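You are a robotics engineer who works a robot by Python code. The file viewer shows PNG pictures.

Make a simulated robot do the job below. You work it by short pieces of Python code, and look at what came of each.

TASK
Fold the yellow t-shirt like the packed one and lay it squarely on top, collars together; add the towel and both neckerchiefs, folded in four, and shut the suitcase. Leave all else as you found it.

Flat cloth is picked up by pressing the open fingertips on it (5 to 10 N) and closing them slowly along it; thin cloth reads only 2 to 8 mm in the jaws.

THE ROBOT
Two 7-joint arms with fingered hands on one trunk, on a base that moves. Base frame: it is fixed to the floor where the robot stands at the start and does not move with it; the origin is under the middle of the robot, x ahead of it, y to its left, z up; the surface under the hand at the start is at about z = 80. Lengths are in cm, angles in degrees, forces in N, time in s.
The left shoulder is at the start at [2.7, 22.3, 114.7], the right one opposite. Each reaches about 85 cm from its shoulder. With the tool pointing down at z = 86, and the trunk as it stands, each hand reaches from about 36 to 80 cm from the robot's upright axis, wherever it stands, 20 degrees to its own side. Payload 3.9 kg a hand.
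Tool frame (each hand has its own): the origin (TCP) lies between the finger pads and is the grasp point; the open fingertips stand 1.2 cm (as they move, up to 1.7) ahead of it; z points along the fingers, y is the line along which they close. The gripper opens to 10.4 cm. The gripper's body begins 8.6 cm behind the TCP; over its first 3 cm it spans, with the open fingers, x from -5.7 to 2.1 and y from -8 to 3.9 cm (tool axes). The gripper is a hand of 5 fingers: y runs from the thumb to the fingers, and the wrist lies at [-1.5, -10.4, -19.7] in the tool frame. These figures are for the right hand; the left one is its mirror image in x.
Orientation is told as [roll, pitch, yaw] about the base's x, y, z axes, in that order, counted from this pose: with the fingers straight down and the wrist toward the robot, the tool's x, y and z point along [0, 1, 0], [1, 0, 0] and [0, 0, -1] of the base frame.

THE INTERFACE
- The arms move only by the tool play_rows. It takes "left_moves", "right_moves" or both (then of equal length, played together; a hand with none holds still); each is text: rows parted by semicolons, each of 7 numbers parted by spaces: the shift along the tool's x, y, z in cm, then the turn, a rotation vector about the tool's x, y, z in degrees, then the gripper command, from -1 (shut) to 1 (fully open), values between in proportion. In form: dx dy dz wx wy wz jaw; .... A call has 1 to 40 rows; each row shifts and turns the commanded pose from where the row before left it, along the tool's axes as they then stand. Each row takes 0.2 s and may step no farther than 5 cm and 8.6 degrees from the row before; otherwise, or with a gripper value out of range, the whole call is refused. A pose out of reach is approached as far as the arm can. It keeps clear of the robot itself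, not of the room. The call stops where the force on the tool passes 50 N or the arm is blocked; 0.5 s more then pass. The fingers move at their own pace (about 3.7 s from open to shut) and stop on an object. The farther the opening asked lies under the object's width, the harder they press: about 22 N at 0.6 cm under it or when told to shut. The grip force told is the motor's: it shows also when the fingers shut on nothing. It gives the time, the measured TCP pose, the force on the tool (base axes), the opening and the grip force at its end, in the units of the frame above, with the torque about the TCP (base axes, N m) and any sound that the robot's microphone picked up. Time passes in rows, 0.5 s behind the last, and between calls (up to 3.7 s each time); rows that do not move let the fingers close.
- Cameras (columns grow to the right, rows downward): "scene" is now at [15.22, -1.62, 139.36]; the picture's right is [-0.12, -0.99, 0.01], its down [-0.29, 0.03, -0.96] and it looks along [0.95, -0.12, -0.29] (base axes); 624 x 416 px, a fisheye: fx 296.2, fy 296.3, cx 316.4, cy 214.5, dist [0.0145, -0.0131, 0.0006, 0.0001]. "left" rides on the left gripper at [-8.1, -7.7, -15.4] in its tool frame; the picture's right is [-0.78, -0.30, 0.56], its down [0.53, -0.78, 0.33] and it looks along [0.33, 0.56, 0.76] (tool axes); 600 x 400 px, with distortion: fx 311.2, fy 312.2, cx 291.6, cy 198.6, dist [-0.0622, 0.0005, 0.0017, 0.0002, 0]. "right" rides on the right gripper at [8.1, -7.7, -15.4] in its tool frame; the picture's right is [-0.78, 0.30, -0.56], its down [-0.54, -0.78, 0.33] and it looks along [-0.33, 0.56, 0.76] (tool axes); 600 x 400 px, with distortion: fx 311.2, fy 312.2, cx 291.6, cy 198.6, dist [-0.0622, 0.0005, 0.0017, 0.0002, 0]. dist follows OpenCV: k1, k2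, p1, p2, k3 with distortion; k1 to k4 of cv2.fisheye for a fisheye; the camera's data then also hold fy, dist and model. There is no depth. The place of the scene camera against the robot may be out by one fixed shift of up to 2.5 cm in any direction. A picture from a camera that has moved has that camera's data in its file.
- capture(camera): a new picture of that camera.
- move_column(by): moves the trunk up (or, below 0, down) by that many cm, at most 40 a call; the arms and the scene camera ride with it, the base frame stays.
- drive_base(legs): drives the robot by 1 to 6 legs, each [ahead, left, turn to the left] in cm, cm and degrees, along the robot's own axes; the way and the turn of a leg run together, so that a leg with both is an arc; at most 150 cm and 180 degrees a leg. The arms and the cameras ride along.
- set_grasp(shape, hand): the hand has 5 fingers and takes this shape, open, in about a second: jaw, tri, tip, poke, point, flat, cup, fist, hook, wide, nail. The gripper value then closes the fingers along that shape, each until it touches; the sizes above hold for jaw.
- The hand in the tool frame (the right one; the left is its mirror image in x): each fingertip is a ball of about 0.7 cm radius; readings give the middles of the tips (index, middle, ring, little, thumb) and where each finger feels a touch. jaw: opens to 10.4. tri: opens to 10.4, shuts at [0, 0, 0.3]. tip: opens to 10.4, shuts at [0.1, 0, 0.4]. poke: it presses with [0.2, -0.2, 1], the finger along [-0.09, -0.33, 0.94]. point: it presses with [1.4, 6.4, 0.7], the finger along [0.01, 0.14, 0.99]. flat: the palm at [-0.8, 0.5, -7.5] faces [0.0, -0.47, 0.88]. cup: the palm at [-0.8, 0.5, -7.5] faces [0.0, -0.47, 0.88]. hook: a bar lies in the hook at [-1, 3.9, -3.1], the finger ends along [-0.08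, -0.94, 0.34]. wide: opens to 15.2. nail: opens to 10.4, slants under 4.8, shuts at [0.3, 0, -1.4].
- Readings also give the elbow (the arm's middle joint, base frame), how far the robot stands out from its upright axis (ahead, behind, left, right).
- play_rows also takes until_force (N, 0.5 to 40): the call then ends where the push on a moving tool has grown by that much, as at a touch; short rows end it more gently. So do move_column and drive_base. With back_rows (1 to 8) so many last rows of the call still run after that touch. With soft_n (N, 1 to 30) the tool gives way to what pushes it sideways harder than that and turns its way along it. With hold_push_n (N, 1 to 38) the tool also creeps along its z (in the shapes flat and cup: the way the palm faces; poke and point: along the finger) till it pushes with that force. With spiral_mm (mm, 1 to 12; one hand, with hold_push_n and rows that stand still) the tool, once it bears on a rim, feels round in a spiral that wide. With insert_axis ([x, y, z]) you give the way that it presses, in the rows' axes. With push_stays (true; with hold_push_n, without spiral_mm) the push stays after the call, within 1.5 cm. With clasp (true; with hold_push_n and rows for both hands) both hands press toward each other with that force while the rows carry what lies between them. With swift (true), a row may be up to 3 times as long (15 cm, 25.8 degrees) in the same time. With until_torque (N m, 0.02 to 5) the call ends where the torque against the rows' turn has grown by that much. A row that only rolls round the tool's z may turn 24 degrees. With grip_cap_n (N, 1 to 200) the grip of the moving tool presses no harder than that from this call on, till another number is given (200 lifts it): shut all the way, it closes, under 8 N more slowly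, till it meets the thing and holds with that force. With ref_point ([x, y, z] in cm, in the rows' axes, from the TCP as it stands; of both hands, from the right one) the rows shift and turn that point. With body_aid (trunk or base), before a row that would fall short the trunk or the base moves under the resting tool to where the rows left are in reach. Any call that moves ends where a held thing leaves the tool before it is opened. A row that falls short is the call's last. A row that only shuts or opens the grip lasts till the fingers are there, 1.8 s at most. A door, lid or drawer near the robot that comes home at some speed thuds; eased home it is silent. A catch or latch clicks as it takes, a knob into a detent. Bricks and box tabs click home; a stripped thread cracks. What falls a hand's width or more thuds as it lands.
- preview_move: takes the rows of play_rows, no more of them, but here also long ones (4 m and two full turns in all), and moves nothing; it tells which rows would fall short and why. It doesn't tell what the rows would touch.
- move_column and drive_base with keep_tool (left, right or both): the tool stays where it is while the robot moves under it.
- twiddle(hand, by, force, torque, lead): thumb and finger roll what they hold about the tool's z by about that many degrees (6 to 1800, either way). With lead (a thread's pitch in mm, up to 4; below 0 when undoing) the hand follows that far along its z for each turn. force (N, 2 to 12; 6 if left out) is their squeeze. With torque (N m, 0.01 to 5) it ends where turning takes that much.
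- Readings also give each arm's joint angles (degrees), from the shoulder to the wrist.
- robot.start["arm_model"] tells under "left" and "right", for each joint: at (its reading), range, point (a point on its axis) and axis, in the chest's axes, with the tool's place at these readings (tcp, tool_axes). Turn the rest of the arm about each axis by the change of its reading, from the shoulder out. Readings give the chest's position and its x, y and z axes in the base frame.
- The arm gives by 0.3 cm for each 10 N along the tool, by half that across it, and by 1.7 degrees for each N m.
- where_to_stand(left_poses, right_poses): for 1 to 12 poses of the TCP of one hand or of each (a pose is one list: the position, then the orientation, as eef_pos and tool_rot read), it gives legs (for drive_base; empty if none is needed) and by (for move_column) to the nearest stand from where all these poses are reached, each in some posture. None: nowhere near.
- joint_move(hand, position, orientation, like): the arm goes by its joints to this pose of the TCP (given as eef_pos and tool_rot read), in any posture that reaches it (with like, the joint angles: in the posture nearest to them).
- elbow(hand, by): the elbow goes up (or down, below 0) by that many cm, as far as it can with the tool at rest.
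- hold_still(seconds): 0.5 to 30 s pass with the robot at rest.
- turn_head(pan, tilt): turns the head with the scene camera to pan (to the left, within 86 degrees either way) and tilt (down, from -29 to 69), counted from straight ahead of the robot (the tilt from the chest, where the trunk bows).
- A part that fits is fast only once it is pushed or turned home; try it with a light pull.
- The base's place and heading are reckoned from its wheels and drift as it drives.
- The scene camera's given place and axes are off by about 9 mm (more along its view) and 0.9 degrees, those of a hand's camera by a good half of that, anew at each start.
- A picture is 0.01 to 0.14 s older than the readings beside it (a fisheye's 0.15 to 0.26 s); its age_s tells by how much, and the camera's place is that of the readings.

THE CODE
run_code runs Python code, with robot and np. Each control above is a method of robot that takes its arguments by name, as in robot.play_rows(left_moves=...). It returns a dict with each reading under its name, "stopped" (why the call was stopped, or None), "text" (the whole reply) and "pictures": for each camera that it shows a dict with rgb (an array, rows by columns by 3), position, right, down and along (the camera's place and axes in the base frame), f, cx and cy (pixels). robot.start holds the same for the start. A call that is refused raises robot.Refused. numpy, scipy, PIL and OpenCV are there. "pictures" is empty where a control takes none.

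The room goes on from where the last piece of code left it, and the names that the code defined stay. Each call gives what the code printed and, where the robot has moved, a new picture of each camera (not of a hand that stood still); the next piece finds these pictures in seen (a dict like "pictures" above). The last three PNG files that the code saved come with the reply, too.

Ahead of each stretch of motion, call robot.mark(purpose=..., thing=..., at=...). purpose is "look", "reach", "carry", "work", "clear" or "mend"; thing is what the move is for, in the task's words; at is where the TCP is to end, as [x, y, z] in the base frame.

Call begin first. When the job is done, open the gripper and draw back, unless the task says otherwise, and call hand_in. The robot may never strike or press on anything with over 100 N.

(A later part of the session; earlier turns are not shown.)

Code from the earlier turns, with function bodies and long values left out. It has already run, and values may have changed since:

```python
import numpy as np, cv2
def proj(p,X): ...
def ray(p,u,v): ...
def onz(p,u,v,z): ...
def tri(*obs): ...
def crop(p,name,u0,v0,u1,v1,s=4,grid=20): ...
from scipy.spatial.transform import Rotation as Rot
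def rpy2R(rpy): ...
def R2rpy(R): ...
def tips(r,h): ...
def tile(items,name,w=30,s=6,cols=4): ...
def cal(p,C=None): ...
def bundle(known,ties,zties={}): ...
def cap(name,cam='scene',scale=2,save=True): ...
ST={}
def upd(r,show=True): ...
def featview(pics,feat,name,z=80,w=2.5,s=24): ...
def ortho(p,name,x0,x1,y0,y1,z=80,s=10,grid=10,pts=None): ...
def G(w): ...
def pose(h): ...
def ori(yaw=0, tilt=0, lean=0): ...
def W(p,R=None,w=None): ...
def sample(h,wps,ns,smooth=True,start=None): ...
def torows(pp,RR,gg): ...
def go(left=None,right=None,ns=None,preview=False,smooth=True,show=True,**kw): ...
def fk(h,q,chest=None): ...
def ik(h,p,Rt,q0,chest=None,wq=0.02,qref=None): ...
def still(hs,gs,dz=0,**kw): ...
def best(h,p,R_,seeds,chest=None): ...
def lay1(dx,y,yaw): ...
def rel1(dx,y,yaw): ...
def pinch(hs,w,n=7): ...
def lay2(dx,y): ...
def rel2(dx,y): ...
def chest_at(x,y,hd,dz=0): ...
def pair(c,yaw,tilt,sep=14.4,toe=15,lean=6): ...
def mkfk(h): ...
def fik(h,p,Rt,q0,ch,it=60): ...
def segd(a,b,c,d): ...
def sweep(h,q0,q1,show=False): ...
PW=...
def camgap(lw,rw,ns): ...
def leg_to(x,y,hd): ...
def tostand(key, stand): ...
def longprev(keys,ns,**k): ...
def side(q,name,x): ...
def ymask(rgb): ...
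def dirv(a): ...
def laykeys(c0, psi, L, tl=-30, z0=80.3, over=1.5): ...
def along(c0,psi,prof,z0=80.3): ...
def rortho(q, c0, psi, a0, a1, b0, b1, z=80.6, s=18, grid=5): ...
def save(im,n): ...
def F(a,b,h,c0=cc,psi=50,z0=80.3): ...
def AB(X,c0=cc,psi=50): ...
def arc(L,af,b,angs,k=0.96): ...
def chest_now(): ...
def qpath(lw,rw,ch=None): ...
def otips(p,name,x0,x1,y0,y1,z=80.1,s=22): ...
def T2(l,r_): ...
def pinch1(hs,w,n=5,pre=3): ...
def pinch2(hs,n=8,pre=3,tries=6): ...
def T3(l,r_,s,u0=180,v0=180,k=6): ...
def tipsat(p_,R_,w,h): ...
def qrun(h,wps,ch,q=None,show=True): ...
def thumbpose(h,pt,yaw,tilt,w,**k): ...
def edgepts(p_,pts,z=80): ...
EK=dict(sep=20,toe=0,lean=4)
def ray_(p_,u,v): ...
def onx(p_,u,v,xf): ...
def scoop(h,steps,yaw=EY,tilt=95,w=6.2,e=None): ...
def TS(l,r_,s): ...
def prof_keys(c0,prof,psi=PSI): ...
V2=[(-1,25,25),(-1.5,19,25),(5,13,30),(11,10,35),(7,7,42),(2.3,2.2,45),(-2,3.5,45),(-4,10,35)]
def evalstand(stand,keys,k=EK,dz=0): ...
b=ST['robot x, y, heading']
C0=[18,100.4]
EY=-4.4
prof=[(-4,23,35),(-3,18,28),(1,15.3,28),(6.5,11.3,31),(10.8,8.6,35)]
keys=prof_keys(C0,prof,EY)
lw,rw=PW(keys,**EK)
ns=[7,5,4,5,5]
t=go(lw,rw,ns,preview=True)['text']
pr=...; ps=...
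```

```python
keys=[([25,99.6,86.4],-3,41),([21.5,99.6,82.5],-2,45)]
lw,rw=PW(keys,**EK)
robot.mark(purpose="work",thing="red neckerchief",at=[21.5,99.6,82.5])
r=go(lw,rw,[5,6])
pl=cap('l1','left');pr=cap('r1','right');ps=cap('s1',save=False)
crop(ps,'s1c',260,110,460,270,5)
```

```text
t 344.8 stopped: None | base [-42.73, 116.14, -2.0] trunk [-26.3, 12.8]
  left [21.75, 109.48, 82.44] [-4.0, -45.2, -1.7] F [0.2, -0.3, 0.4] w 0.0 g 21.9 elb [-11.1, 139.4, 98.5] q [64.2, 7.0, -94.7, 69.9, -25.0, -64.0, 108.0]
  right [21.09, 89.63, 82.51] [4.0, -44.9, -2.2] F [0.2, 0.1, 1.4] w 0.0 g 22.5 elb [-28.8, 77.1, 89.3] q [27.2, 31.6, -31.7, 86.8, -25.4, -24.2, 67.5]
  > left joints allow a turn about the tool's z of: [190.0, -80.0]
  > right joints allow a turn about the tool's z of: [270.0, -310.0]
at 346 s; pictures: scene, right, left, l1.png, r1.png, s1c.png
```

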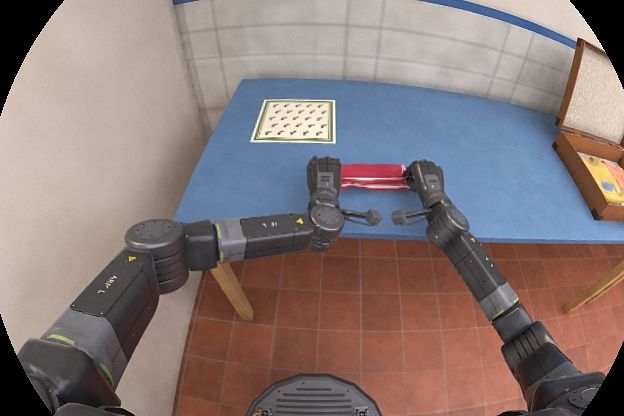

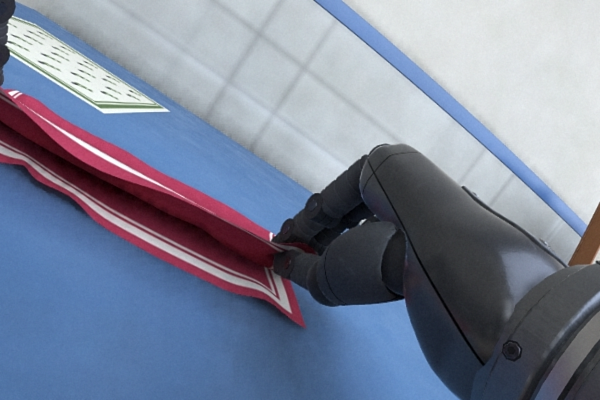

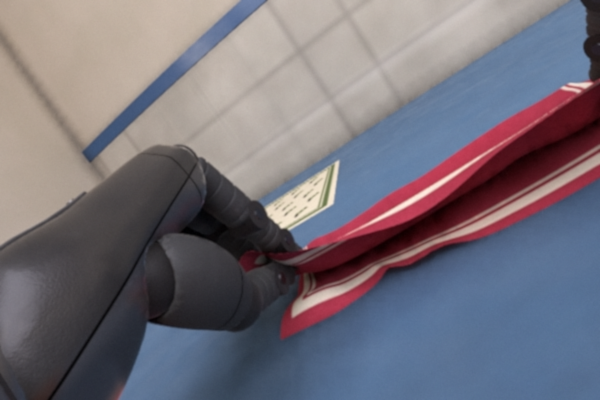

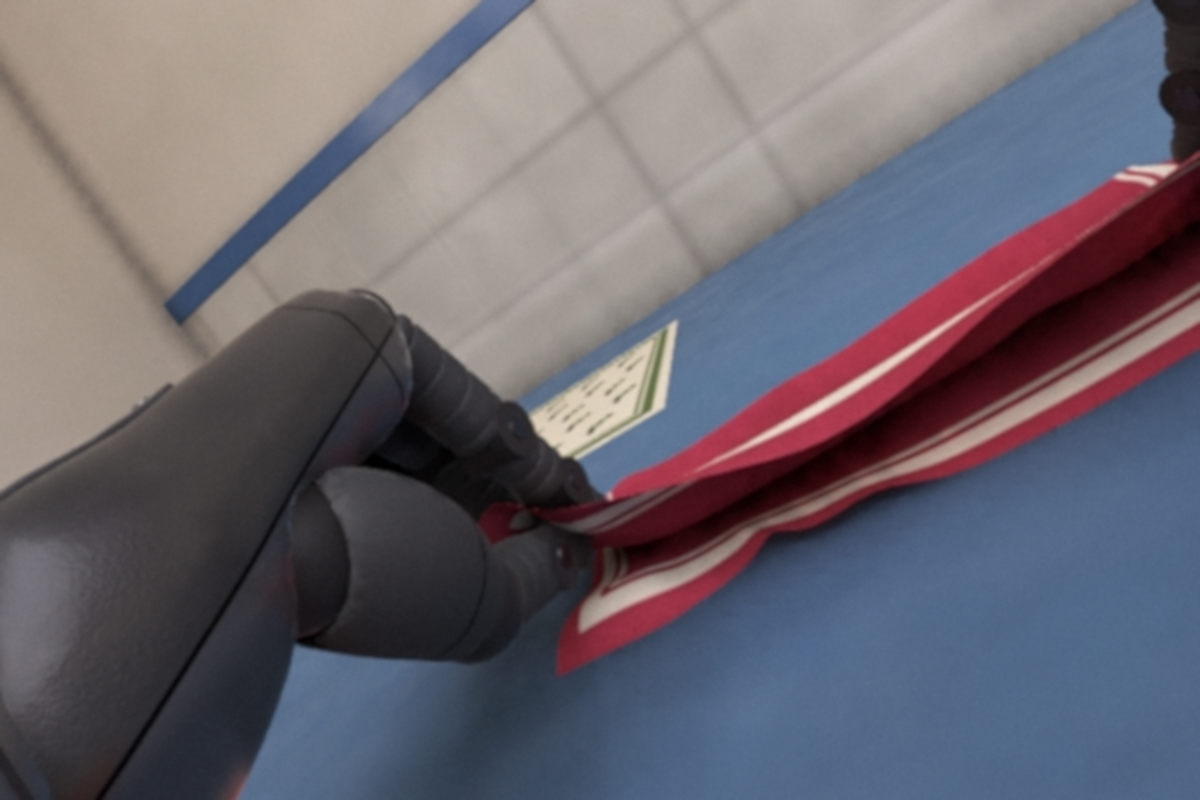

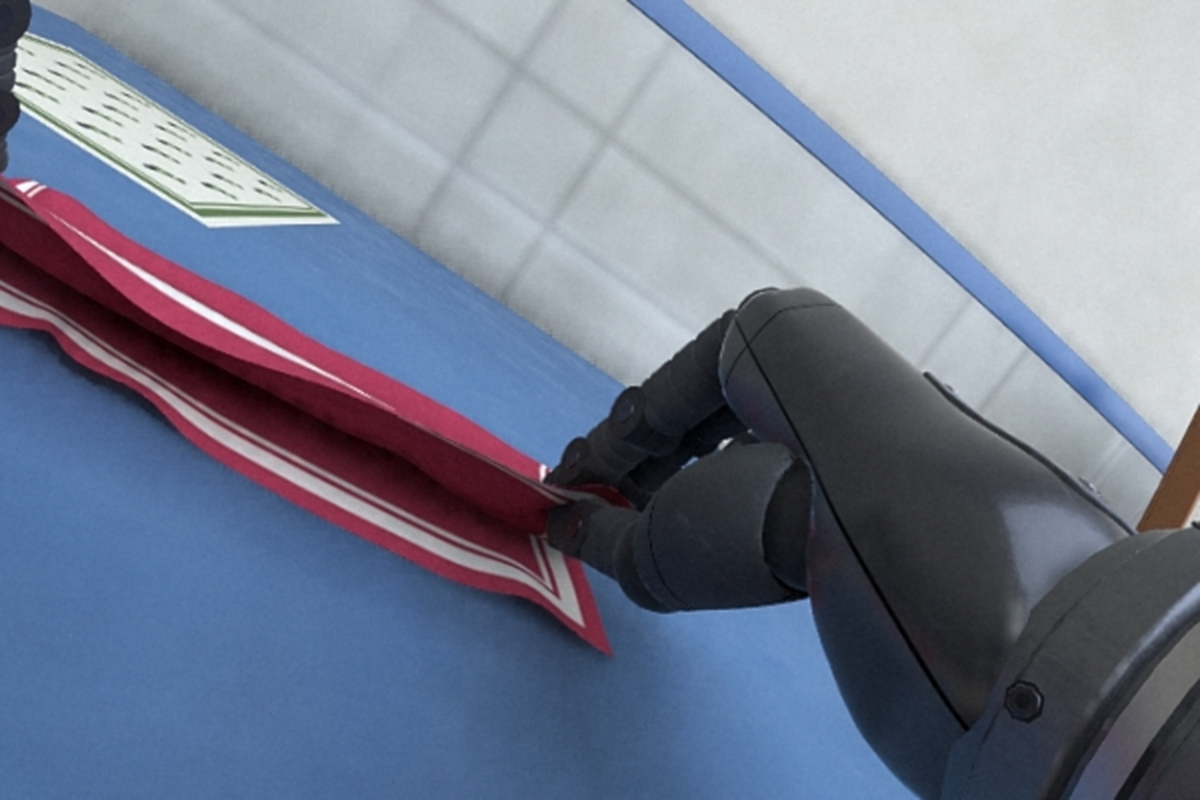

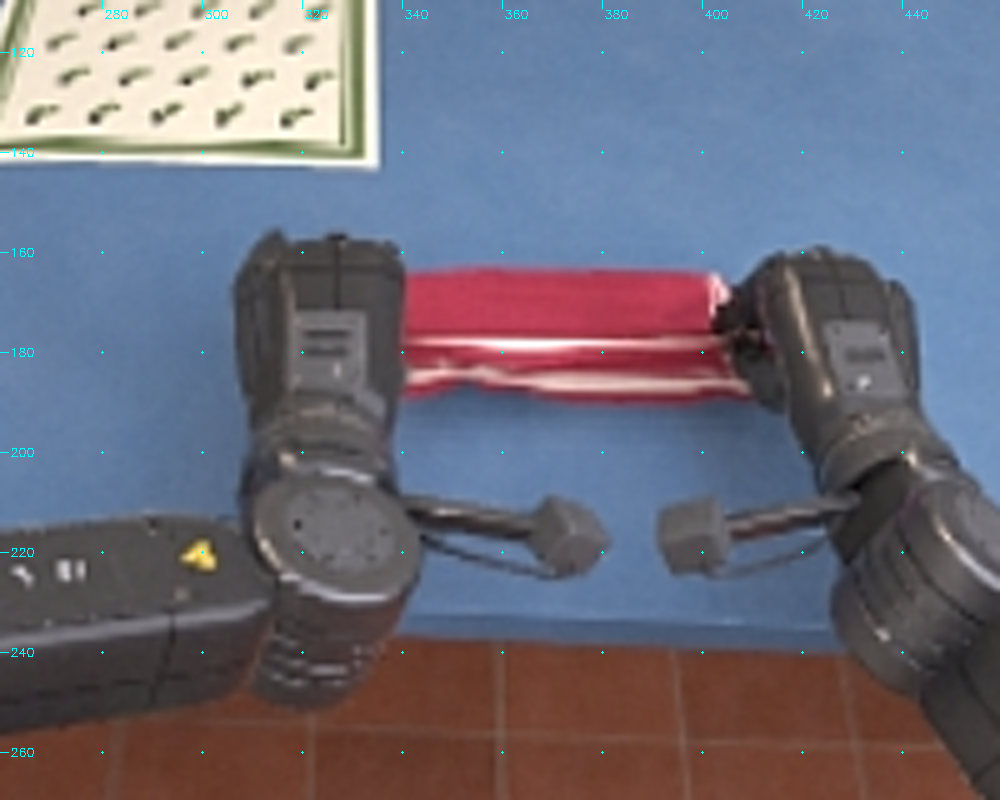

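```python
robot.mark(purpose="clear",thing="red neckerchief",at=[15,99.6,89])
keys=[([21.5,99.6,83.1],-2,45),([17,99.7,83.5],-2,45)]
lw,rw=PW(keys,w=[2.4,2.8],**EK)
lw+=[W([14,114,89],ori(-4,30),4.0),W([13,123,94],ori(-4,10),4.0)]
rw+=[W([15,91,88],ori(0,30),4.0),W([17,96,92],ori(0,10),4.0)]
print(camgap(lw,rw,[5,5,4,5]));qpath(lw,rw)
r=go(lw,rw,[5,5,4,5])
pl=cap('l1','left',save=False);pr=cap('r1','right');ps=cap('s1',save=False)
otips(ps,'o_s',10,40,82,118,s=24);otips(pr,'o_r',10,40,82,118,s=24)
```

```text
[ 5.7  5.8  5.8  5.9  5.9  6.   6.   6.   6.   6.   6.   6.   6.6  7.3
  8.   8.9  9.8 10.6 11.6 12.6]
left [ 21.8 109.6  83.1] [ 61.   8. -89.  71. -27. -62. 103.] 0.0 31.0 elb [-12. 140.  97.]
left [ 17.3 109.7  83.5] [ 56.  11. -85.  82. -31. -68.  98.] 0.0 34.0 elb [-13. 142.  95.]
left [ 14. 114.  89.] [ 62.  19. -77. 101.  -4. -79.  78.] 0.0 36.0 elb [-12. 146.  98.]
left [ 13. 123.  94.] [ 77.  33. -74. 106.  35. -81.  68.] 0.0 34.0 elb [-11. 153. 107.]
right [21.2 89.6 83.1] [ 28.  33. -33.  87. -25. -25.  69.] 0.0 56.0 elb [-28.  76.  90.]
right [16.7 89.7 83.5] [ 21.  37. -32.  98. -26. -29.  70.] 0.0 46.0 elb [-32.  75.  90.]
right [15. 91. 88.] [ 38.  46. -45. 108.   5. -53.  57.] 0.0 36.0 elb [-27.  71.  96.]
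right [17. 96. 92.] [ 63.  37. -55.  97.  33. -74.  47.] 0.0 41.0 elb [-18.  74. 102.]
t 351.2 stopped: None | base [-42.74, 116.14, -2.0] trunk [-26.3, 12.8]
  left [13.13, 123.13, 93.99] [-0.1, -10.2, -4.3] F [-0.1, 0.0, 0.6] w 3.81 g 0.1 elb [-11.4, 153.9, 108.4] q [80.0, 33.5, -78.4, 106.3, 36.2, -79.4, 70.3]
  right [16.98, 96.06, 92.03] [-0.3, -10.4, 0.1] F [0.2, 0.1, 0.2] w 3.85 g 0.0 elb [-18.41, 76.1, 99.0] q [57.0, 33.7, -46.2, 97.9, 28.9, -77.1, 41.5]
  > left joints allow a turn about the tool's z of: [210.0, -120.0]
  > right joints allow a turn about the tool's z of: [70.0, -130.0]
at 351 s; pictures: scene, right, left, r1.png, o_s.png, o_r.png
```

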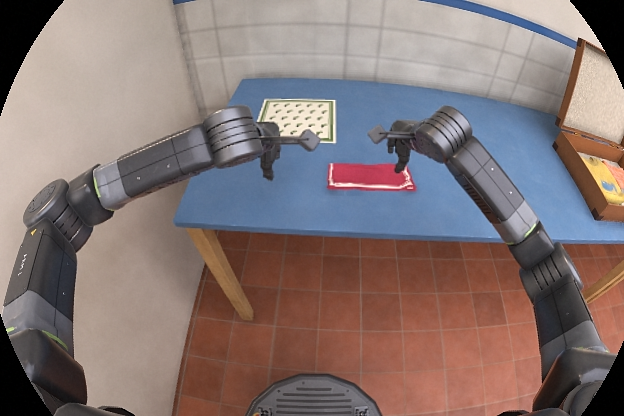

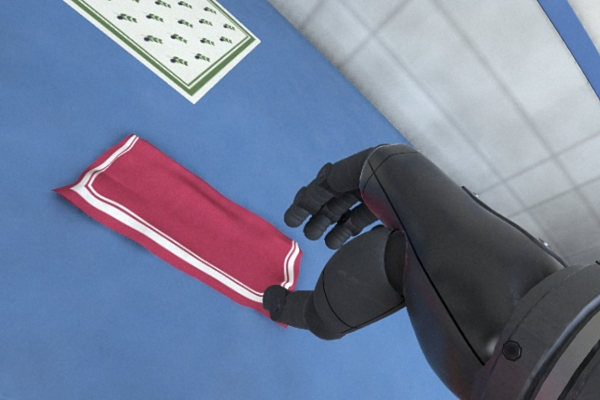

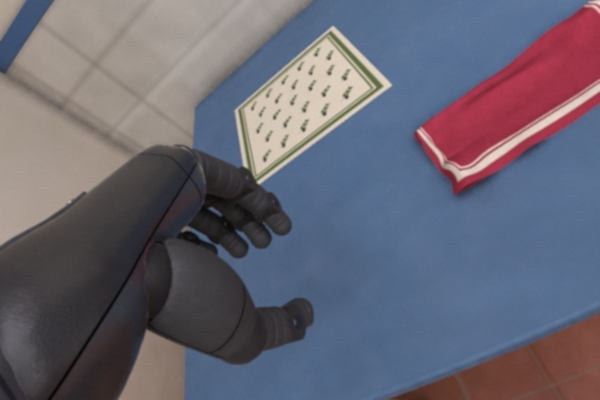

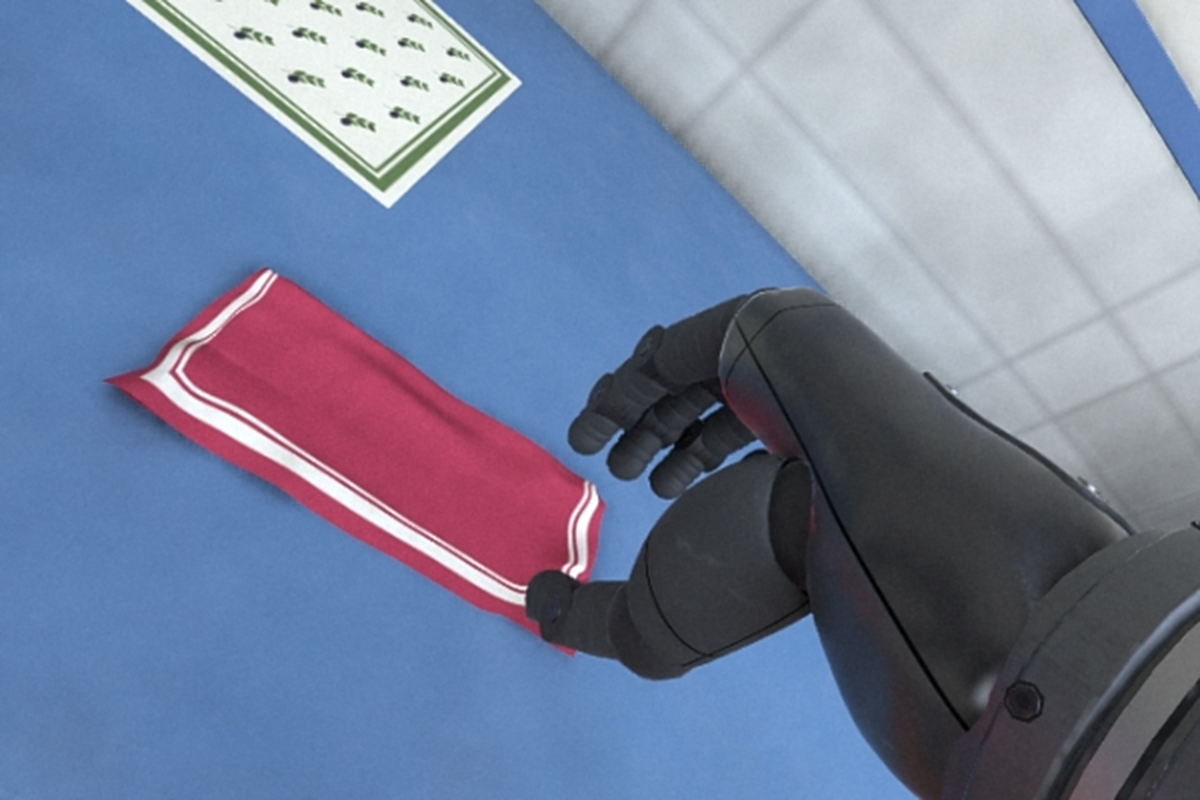

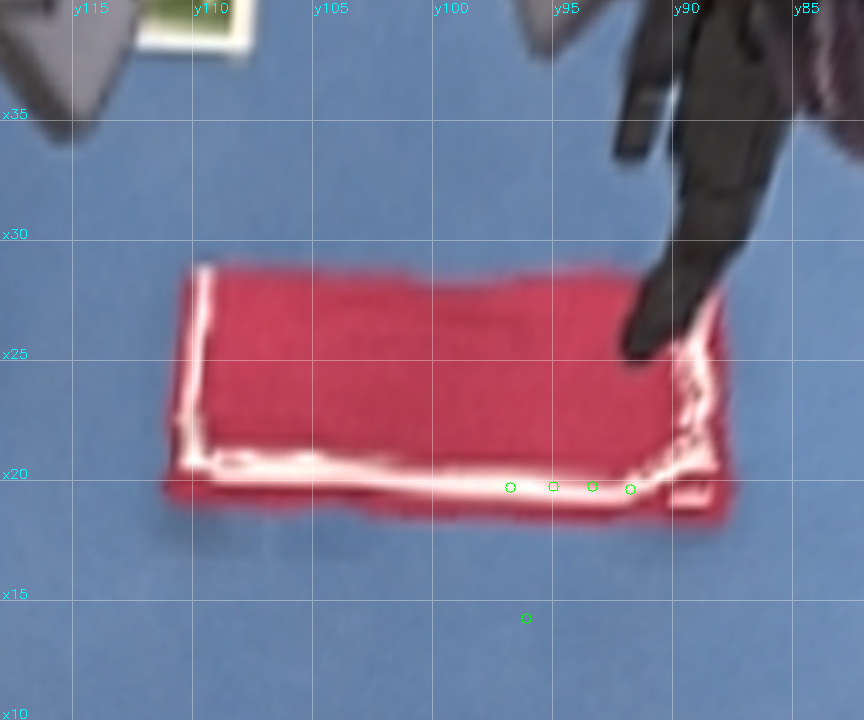

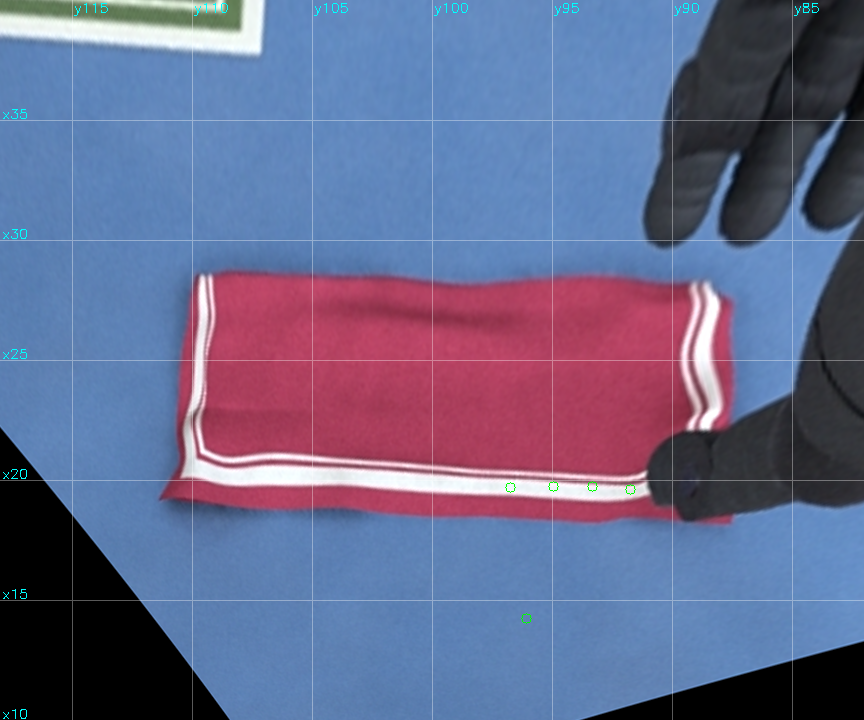

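```python
def fingerpose(h,pt,yaw,tilt=-22,w=4.0,lean=4.5):
    s=1 if h=='right' else -1
    R_=ori(yaw,tilt,s*lean)
    return W(np.array(pt,float)-R_@np.array([-1.1*s,w/2+0.7,0.47]),R_,w)
def swing(h,m0,piv,ang,yaw0,delta,z,n=6):
    out=[]
    for k in range(1,n+1):
        f=k/n;Rz=Rot.from_euler('z',ang*f,degrees=True).as_matrix()[:2,:2]
        m=np.array(piv)+f*f*np.array(delta)+Rz@(np.array(m0)-piv)
        out.append(fingerpose(h,[m[0],m[1],z],yaw0+ang*f))
    return out
m0=[23.6,103.5]
app=[fingerpose('right',[22.5,102,86],-15,-12),fingerpose('right',m0+[81.5],-20)]
sw=swing('right',m0,[23.2,90.5],87.6,-20,[-2.8,0.2],81.5)
qpath(None,app+sw)
t=go(None,app+sw,[5,4]+[3]*6,preview=True)['text']
```

```text
right [ 20.3 103.7  87.1] [ 72.  16. -60.  64.  43. -82.  54.] 0.0 33.0 elb [-11.  85. 104.]
right [ 21.8 105.3  83. ] [ 78.   6. -68.  37.  56. -76.  50.] 0.0 29.0 elb [ -9.  91. 106.]
right [ 18.  104.5  83. ] [ 77.  16. -75.  55.  64. -75.  44.] 0.0 39.0 elb [-10.  86. 106.]
right [ 14.5 102.7  83. ] [ 78.  24. -80.  67.  71. -73.  34.] 0.0 42.0 elb [-12.  81. 107.]
right [ 11.3 100.3  83. ] [ 79.  31. -84.  76.  77. -70.  21.] 0.0 45.0 elb [-13.  78. 108.]
right [ 8.6 97.1 83. ] [ 80.  37. -86.  81.  83. -69.   5.] 0.0 46.0 elb [-15.  75. 108.]
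right [ 6.7 93.6 83. ] [ 80.  42. -87.  83.  89. -70. -13.] 0.0 45.0 elb [-17.  72. 109.]
right [ 5.6 89.9 83. ] [ 81.  46. -88.  83.  94. -72. -33.] 0.0 43.0 elb [-18.  71. 109.]
every row is in reach
right fingertips at the last pose, as now bent (base frame): [[5.9, 92.4, 81.7], [7.4, 91.7, 81.5], [9.1, 91.2, 81.7], [10.8, 91.1, 82.7], [4.5, 87.4, 83.8]]
at 351 s; pictures: scene
```

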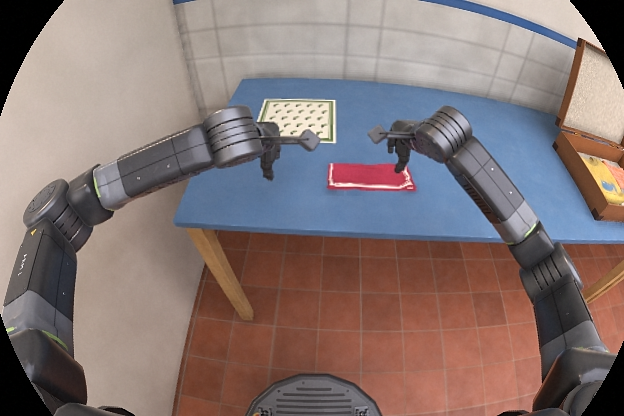

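```python
robot.mark(purpose="work",thing="red neckerchief",at=[5.6,89.9,82.5])
r=go(None,app,[5,4],show=False);print(r['stopped'])
p2,R2=pose('right')
r=go(None,[W(p2,R2)]+sw,[3]+[3]*6,hold_push_n=2.5)
print(tips(ST,'right').round(1).tolist())
p2,R2=pose('right')
r=go(None,[W(p2+[0,0,5],R2)],[4],show=False)
pr=cap('r1','right');ps=cap('s1',save=False)
otips(ps,'o_s',-3,32,75,112,s=22);otips(pr,'o_r',-3,32,75,112,s=22)
```

```text
None
t 358.3 stopped: None | base [-42.73, 116.14, -2.0] trunk [-26.3, 12.8]
  left [13.12, 123.12, 93.99] [-0.1, -10.2, -4.3] F [0.1, 0.1, 0.2] w 3.81 g 0.1 elb [-11.4, 153.9, 108.4] q [79.9, 33.5, -78.4, 106.2, 36.2, -79.3, 70.3]
  right [5.15, 90.12, 82.16] [4.7, 21.8, 67.5] F [0.4, 0.7, -0.1] w 3.94 g 0.1 elb [-20.2, 74.4, 98.5] q [53.8, 37.1, -43.9, 83.5, 69.0, -93.5, -35.8]
  > right joints allow a turn about the tool's z of: [100.0, -80.0]
[[5.4, 92.6, 80.9], [7.1, 91.9, 80.7], [8.7, 91.4, 80.9], [10.4, 91.2, 81.8], [4.1, 87.6, 82.9]]
at 360 s; pictures: scene, right, r1.png, o_s.png, o_r.png
```

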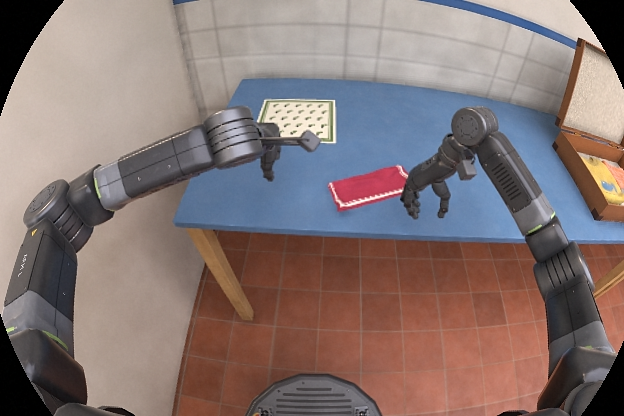

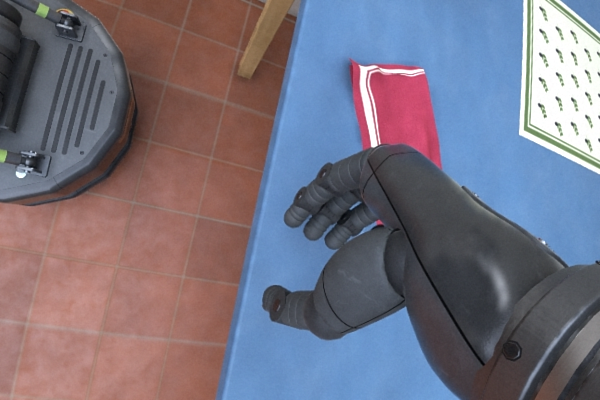

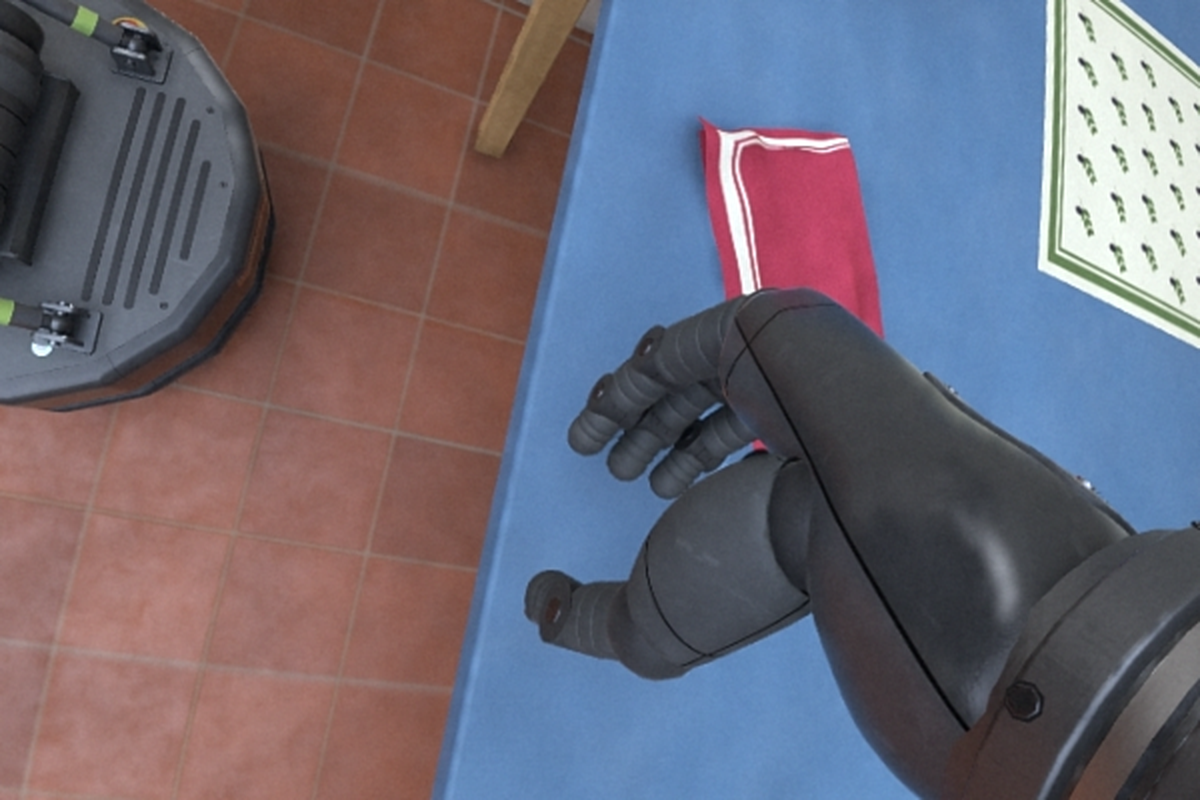

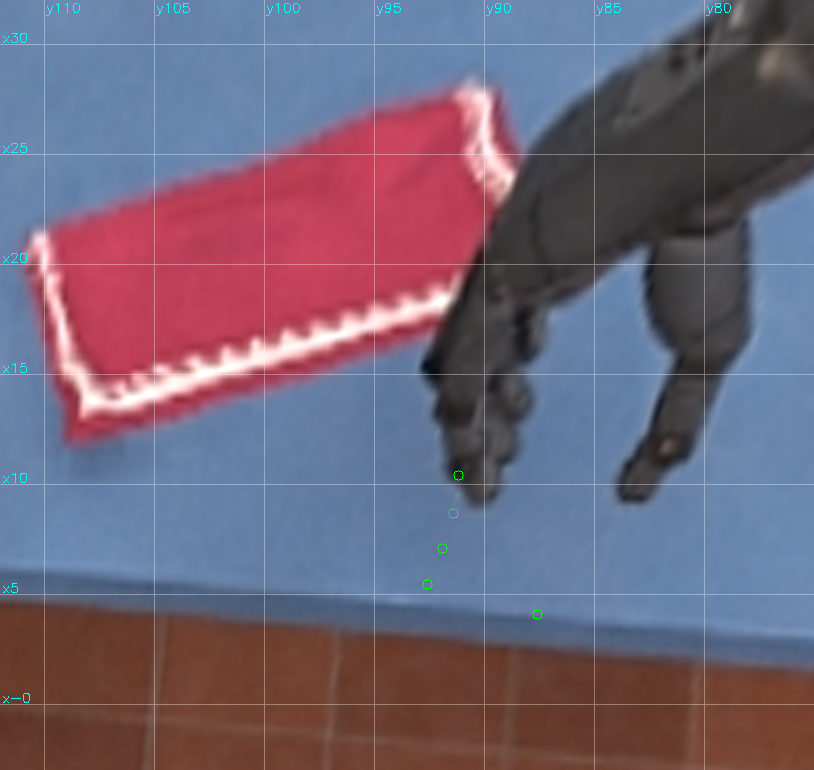

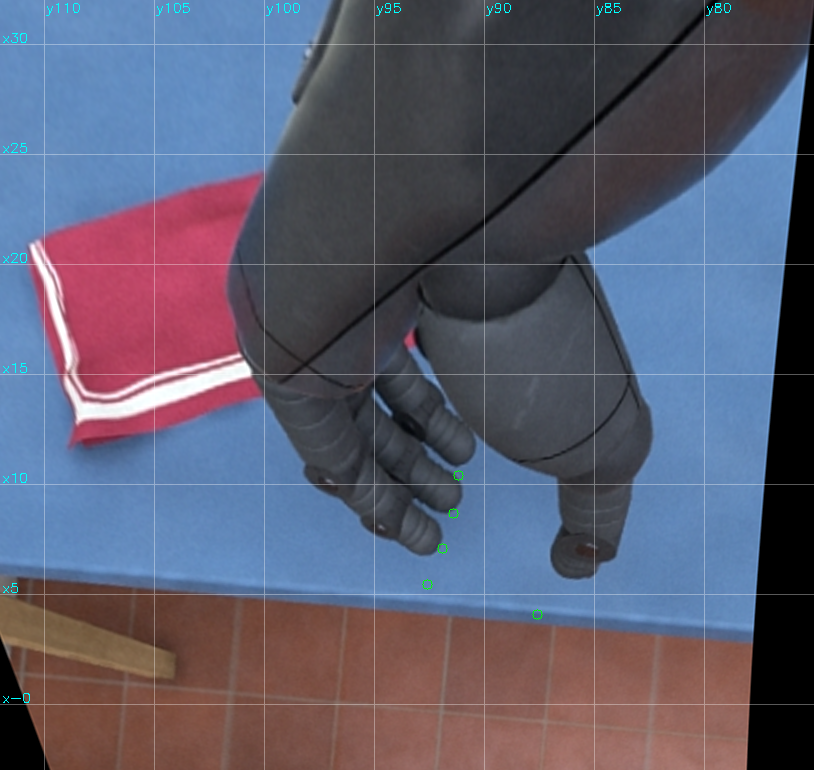

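```python
m0=[18.7,103.1]
app=[fingerpose('right',[13,99,86.5],30),fingerpose('right',[18.3,102.8,84],-8),fingerpose('right',m0+[81.5],-10)]
sw=swing('right',m0,[22.5,90.7],68.6,-10,[-2.2,0.2],81.5)
qpath(None,app+sw)
t=go(None,app+sw,[5,5,2]+[3]*6,preview=True)['text']
if 'every row is in reach' in t:
    robot.mark(purpose="mend",thing="red neckerchief",at=[5.6,89.9,82.5])
    r=go(None,app,[5,5,2],show=False);print(r['stopped'])
    p2,R2=pose('right')
    r=go(None,[W(p2,R2)]+sw[:3],[4]+[3]*3,hold_push_n=6)
    print(tips(ST,'right').round(1).tolist())
    pr=cap('r1','right');ps=cap('s1',save=False)
    otips(ps,'o_s',-3,32,75,112,s=22);otips(pr,'o_r',-3,32,75,112,s=22)
```

```text
right [10.5 98.8 88. ] [ 74.  32. -67.  79.  72. -84.  12.] 0.0 31.0 elb [-14.  77. 106.]
right [ 16.2 104.2  85.5] [ 80.  20. -78.  65.  67. -78.  52.] 0.0 37.0 elb [-11.  83. 108.]
right [ 16.6 104.5  83. ] [ 81.  19. -84.  61.  69. -73.  54.] 0.0 42.0 elb [-10.  84. 108.]
right [ 13.9 103.1  83. ] [ 81.  25. -87.  70.  73. -71.  46.] 0.0 44.0 elb [-12.  81. 108.]
right [ 11.5 101.2  83. ] [ 82.  30. -88.  77.  76. -69.  35.] 0.0 46.0 elb [-13.  78. 109.]
right [ 9.3 98.9 83. ] [ 82.  35. -89.  82.  80. -68.  23.] 0.0 47.0 elb [-14.  76. 109.]
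right [ 7.5 96.2 83. ] [ 82.  40. -89.  85.  83. -67.   9.] 0.0 48.0 elb [-16.  73. 109.]
right [ 6.2 93.4 83. ] [ 82.  44. -89.  86.  88. -68.  -6.] 0.0 47.0 elb [-17.  72. 109.]
right [ 5.3 90.5 83. ] [ 82.  47. -89.  85.  92. -69. -22.] 0.0 46.0 elb [-18.  71. 110.]
every row is in reach
right fingertips at the last pose, as now bent (base frame): [[6.0, 92.8, 81.7], [7.4, 91.9, 81.6], [9.0, 91.1, 81.8], [10.6, 90.7, 82.7], [3.8, 88.2, 83.8]]
None
t 366.2 stopped: None | base [-42.74, 116.14, -2.0] trunk [-26.3, 12.8]
  left [13.13, 123.14, 93.98] [-0.1, -10.2, -4.3] F [0.0, 0.2, 0.3] w 3.81 g 0.1 elb [-11.4, 153.9, 108.4] q [79.9, 33.5, -78.4, 106.2, 36.2, -79.3, 70.3]
  right [8.97, 98.95, 82.21] [4.4, 21.9, 24.5] F [0.5, 0.5, 0.4] w 3.96 g 0.1 elb [-17.3, 80.0, 96.9] q [54.8, 25.7, -44.5, 82.2, 51.5, -91.1, 12.1]
  > right joints allow a turn about the tool's z of: [120.0, -80.0]
[[10.8, 100.6, 80.9], [11.6, 98.9, 80.8], [12.4, 97.5, 81.0], [13.5, 96.2, 81.9], [6.4, 97.8, 83.0]]
at 366 s; pictures: scene, right, r1.png, o_s.png, o_r.png
```

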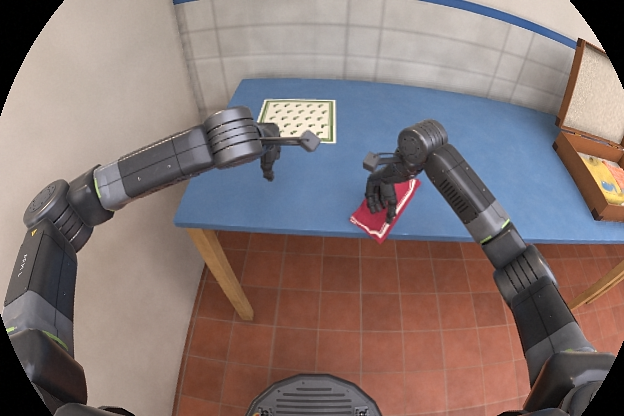

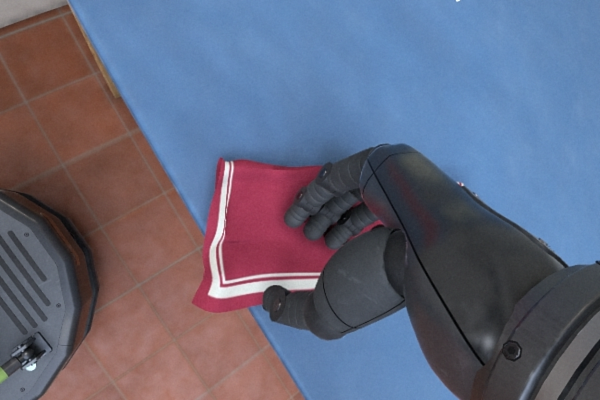

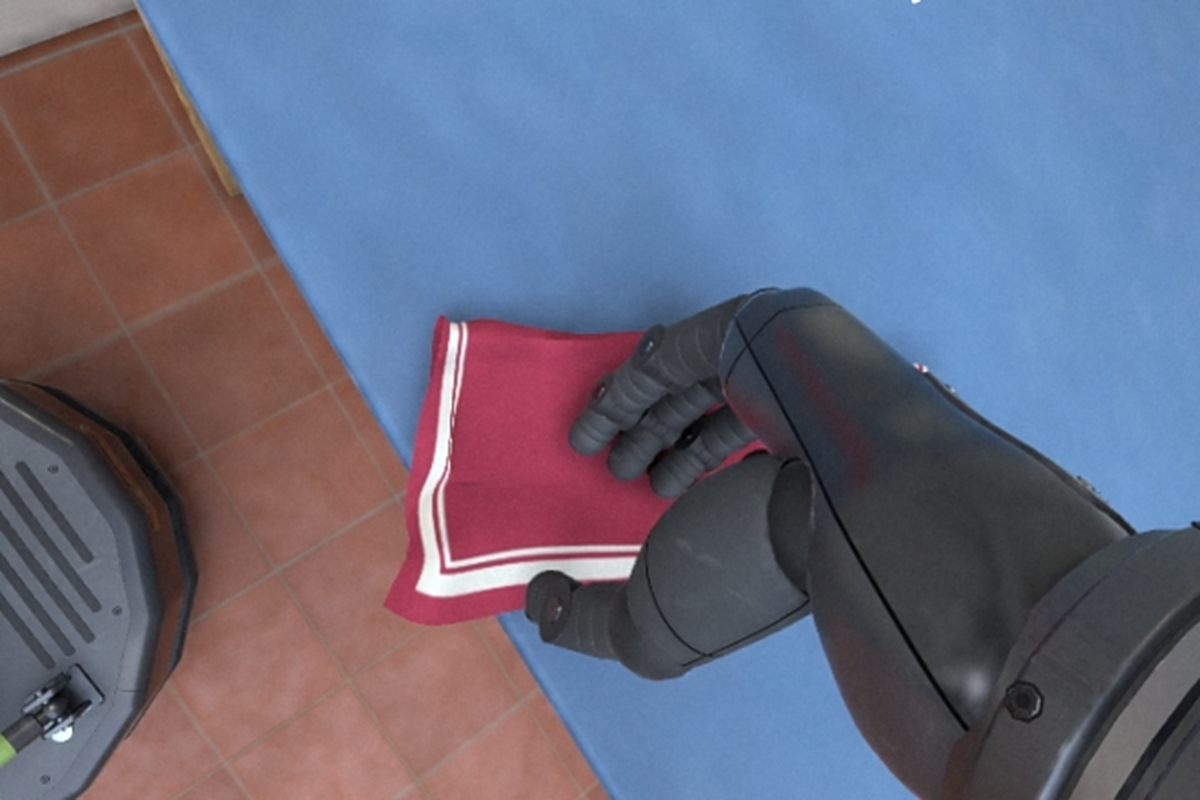

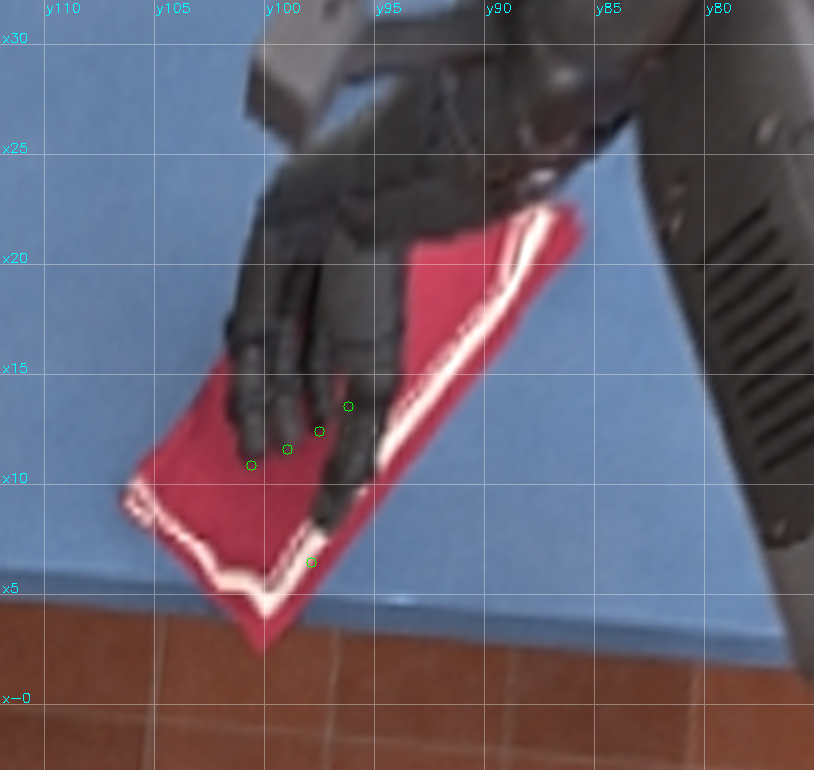

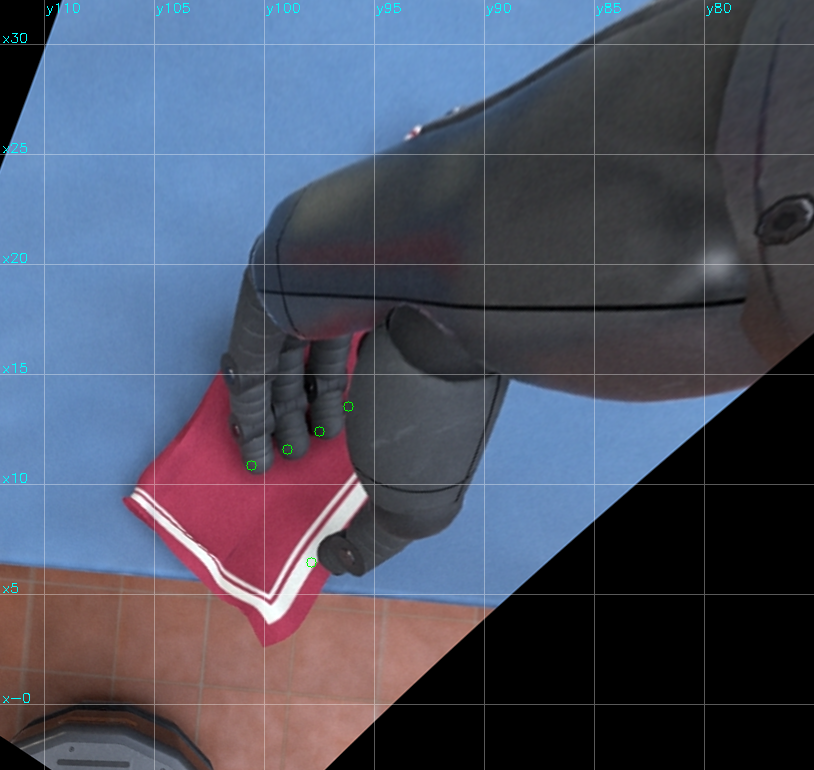

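```python
robot.mark(purpose="work",thing="red neckerchief",at=[5.3,90.5,82.2])
p2,R2=pose('right')
rest=[W([w_[0][0],w_[0][1],p2[2]],w_[1]) for w_ in sw[3:]]
r=go(None,[W(p2,R2)]+rest,[2]+[3]*3,hold_push_n=6)
print(tips(ST,'right').round(1).tolist())
p2,R2=pose('right')
r=go(None,[W(p2+[0,0,4],R2),W([12,100,93],ori(10,-15,4))],[3,7],show=False)
pr=cap('r1','right');ps=cap('s1',save=False)
otips(ps,'o_s',-3,32,75,112,s=22);otips(pr,'o_r',-3,32,75,112,s=22)
```

```text
t 369.0 stopped: None | base [-42.73, 116.13, -2.0] trunk [-26.3, 12.8]
  left [13.13, 123.1, 93.99] [-0.1, -10.2, -4.3] F [0.0, 0.1, 0.3] w 3.81 g 0.0 elb [-11.4, 153.9, 108.4] q [80.0, 33.5, -78.4, 106.2, 36.2, -79.3, 70.3]
  right [5.27, 90.52, 82.31] [4.6, 21.9, 58.6] F [0.2, 0.3, -0.2] w 3.96 g 0.1 elb [-20.4, 74.4, 98.2] q [53.0, 37.1, -43.0, 84.9, 66.8, -92.6, -26.6]
  > right joints allow a turn about the tool's z of: [90.0, -80.0]
[[5.9, 92.9, 81.0], [7.4, 92.0, 80.9], [8.9, 91.2, 81.0], [10.6, 90.8, 82.0], [3.8, 88.2, 83.1]]
at 372 s; pictures: scene, right, r1.png, o_s.png, o_r.png
```

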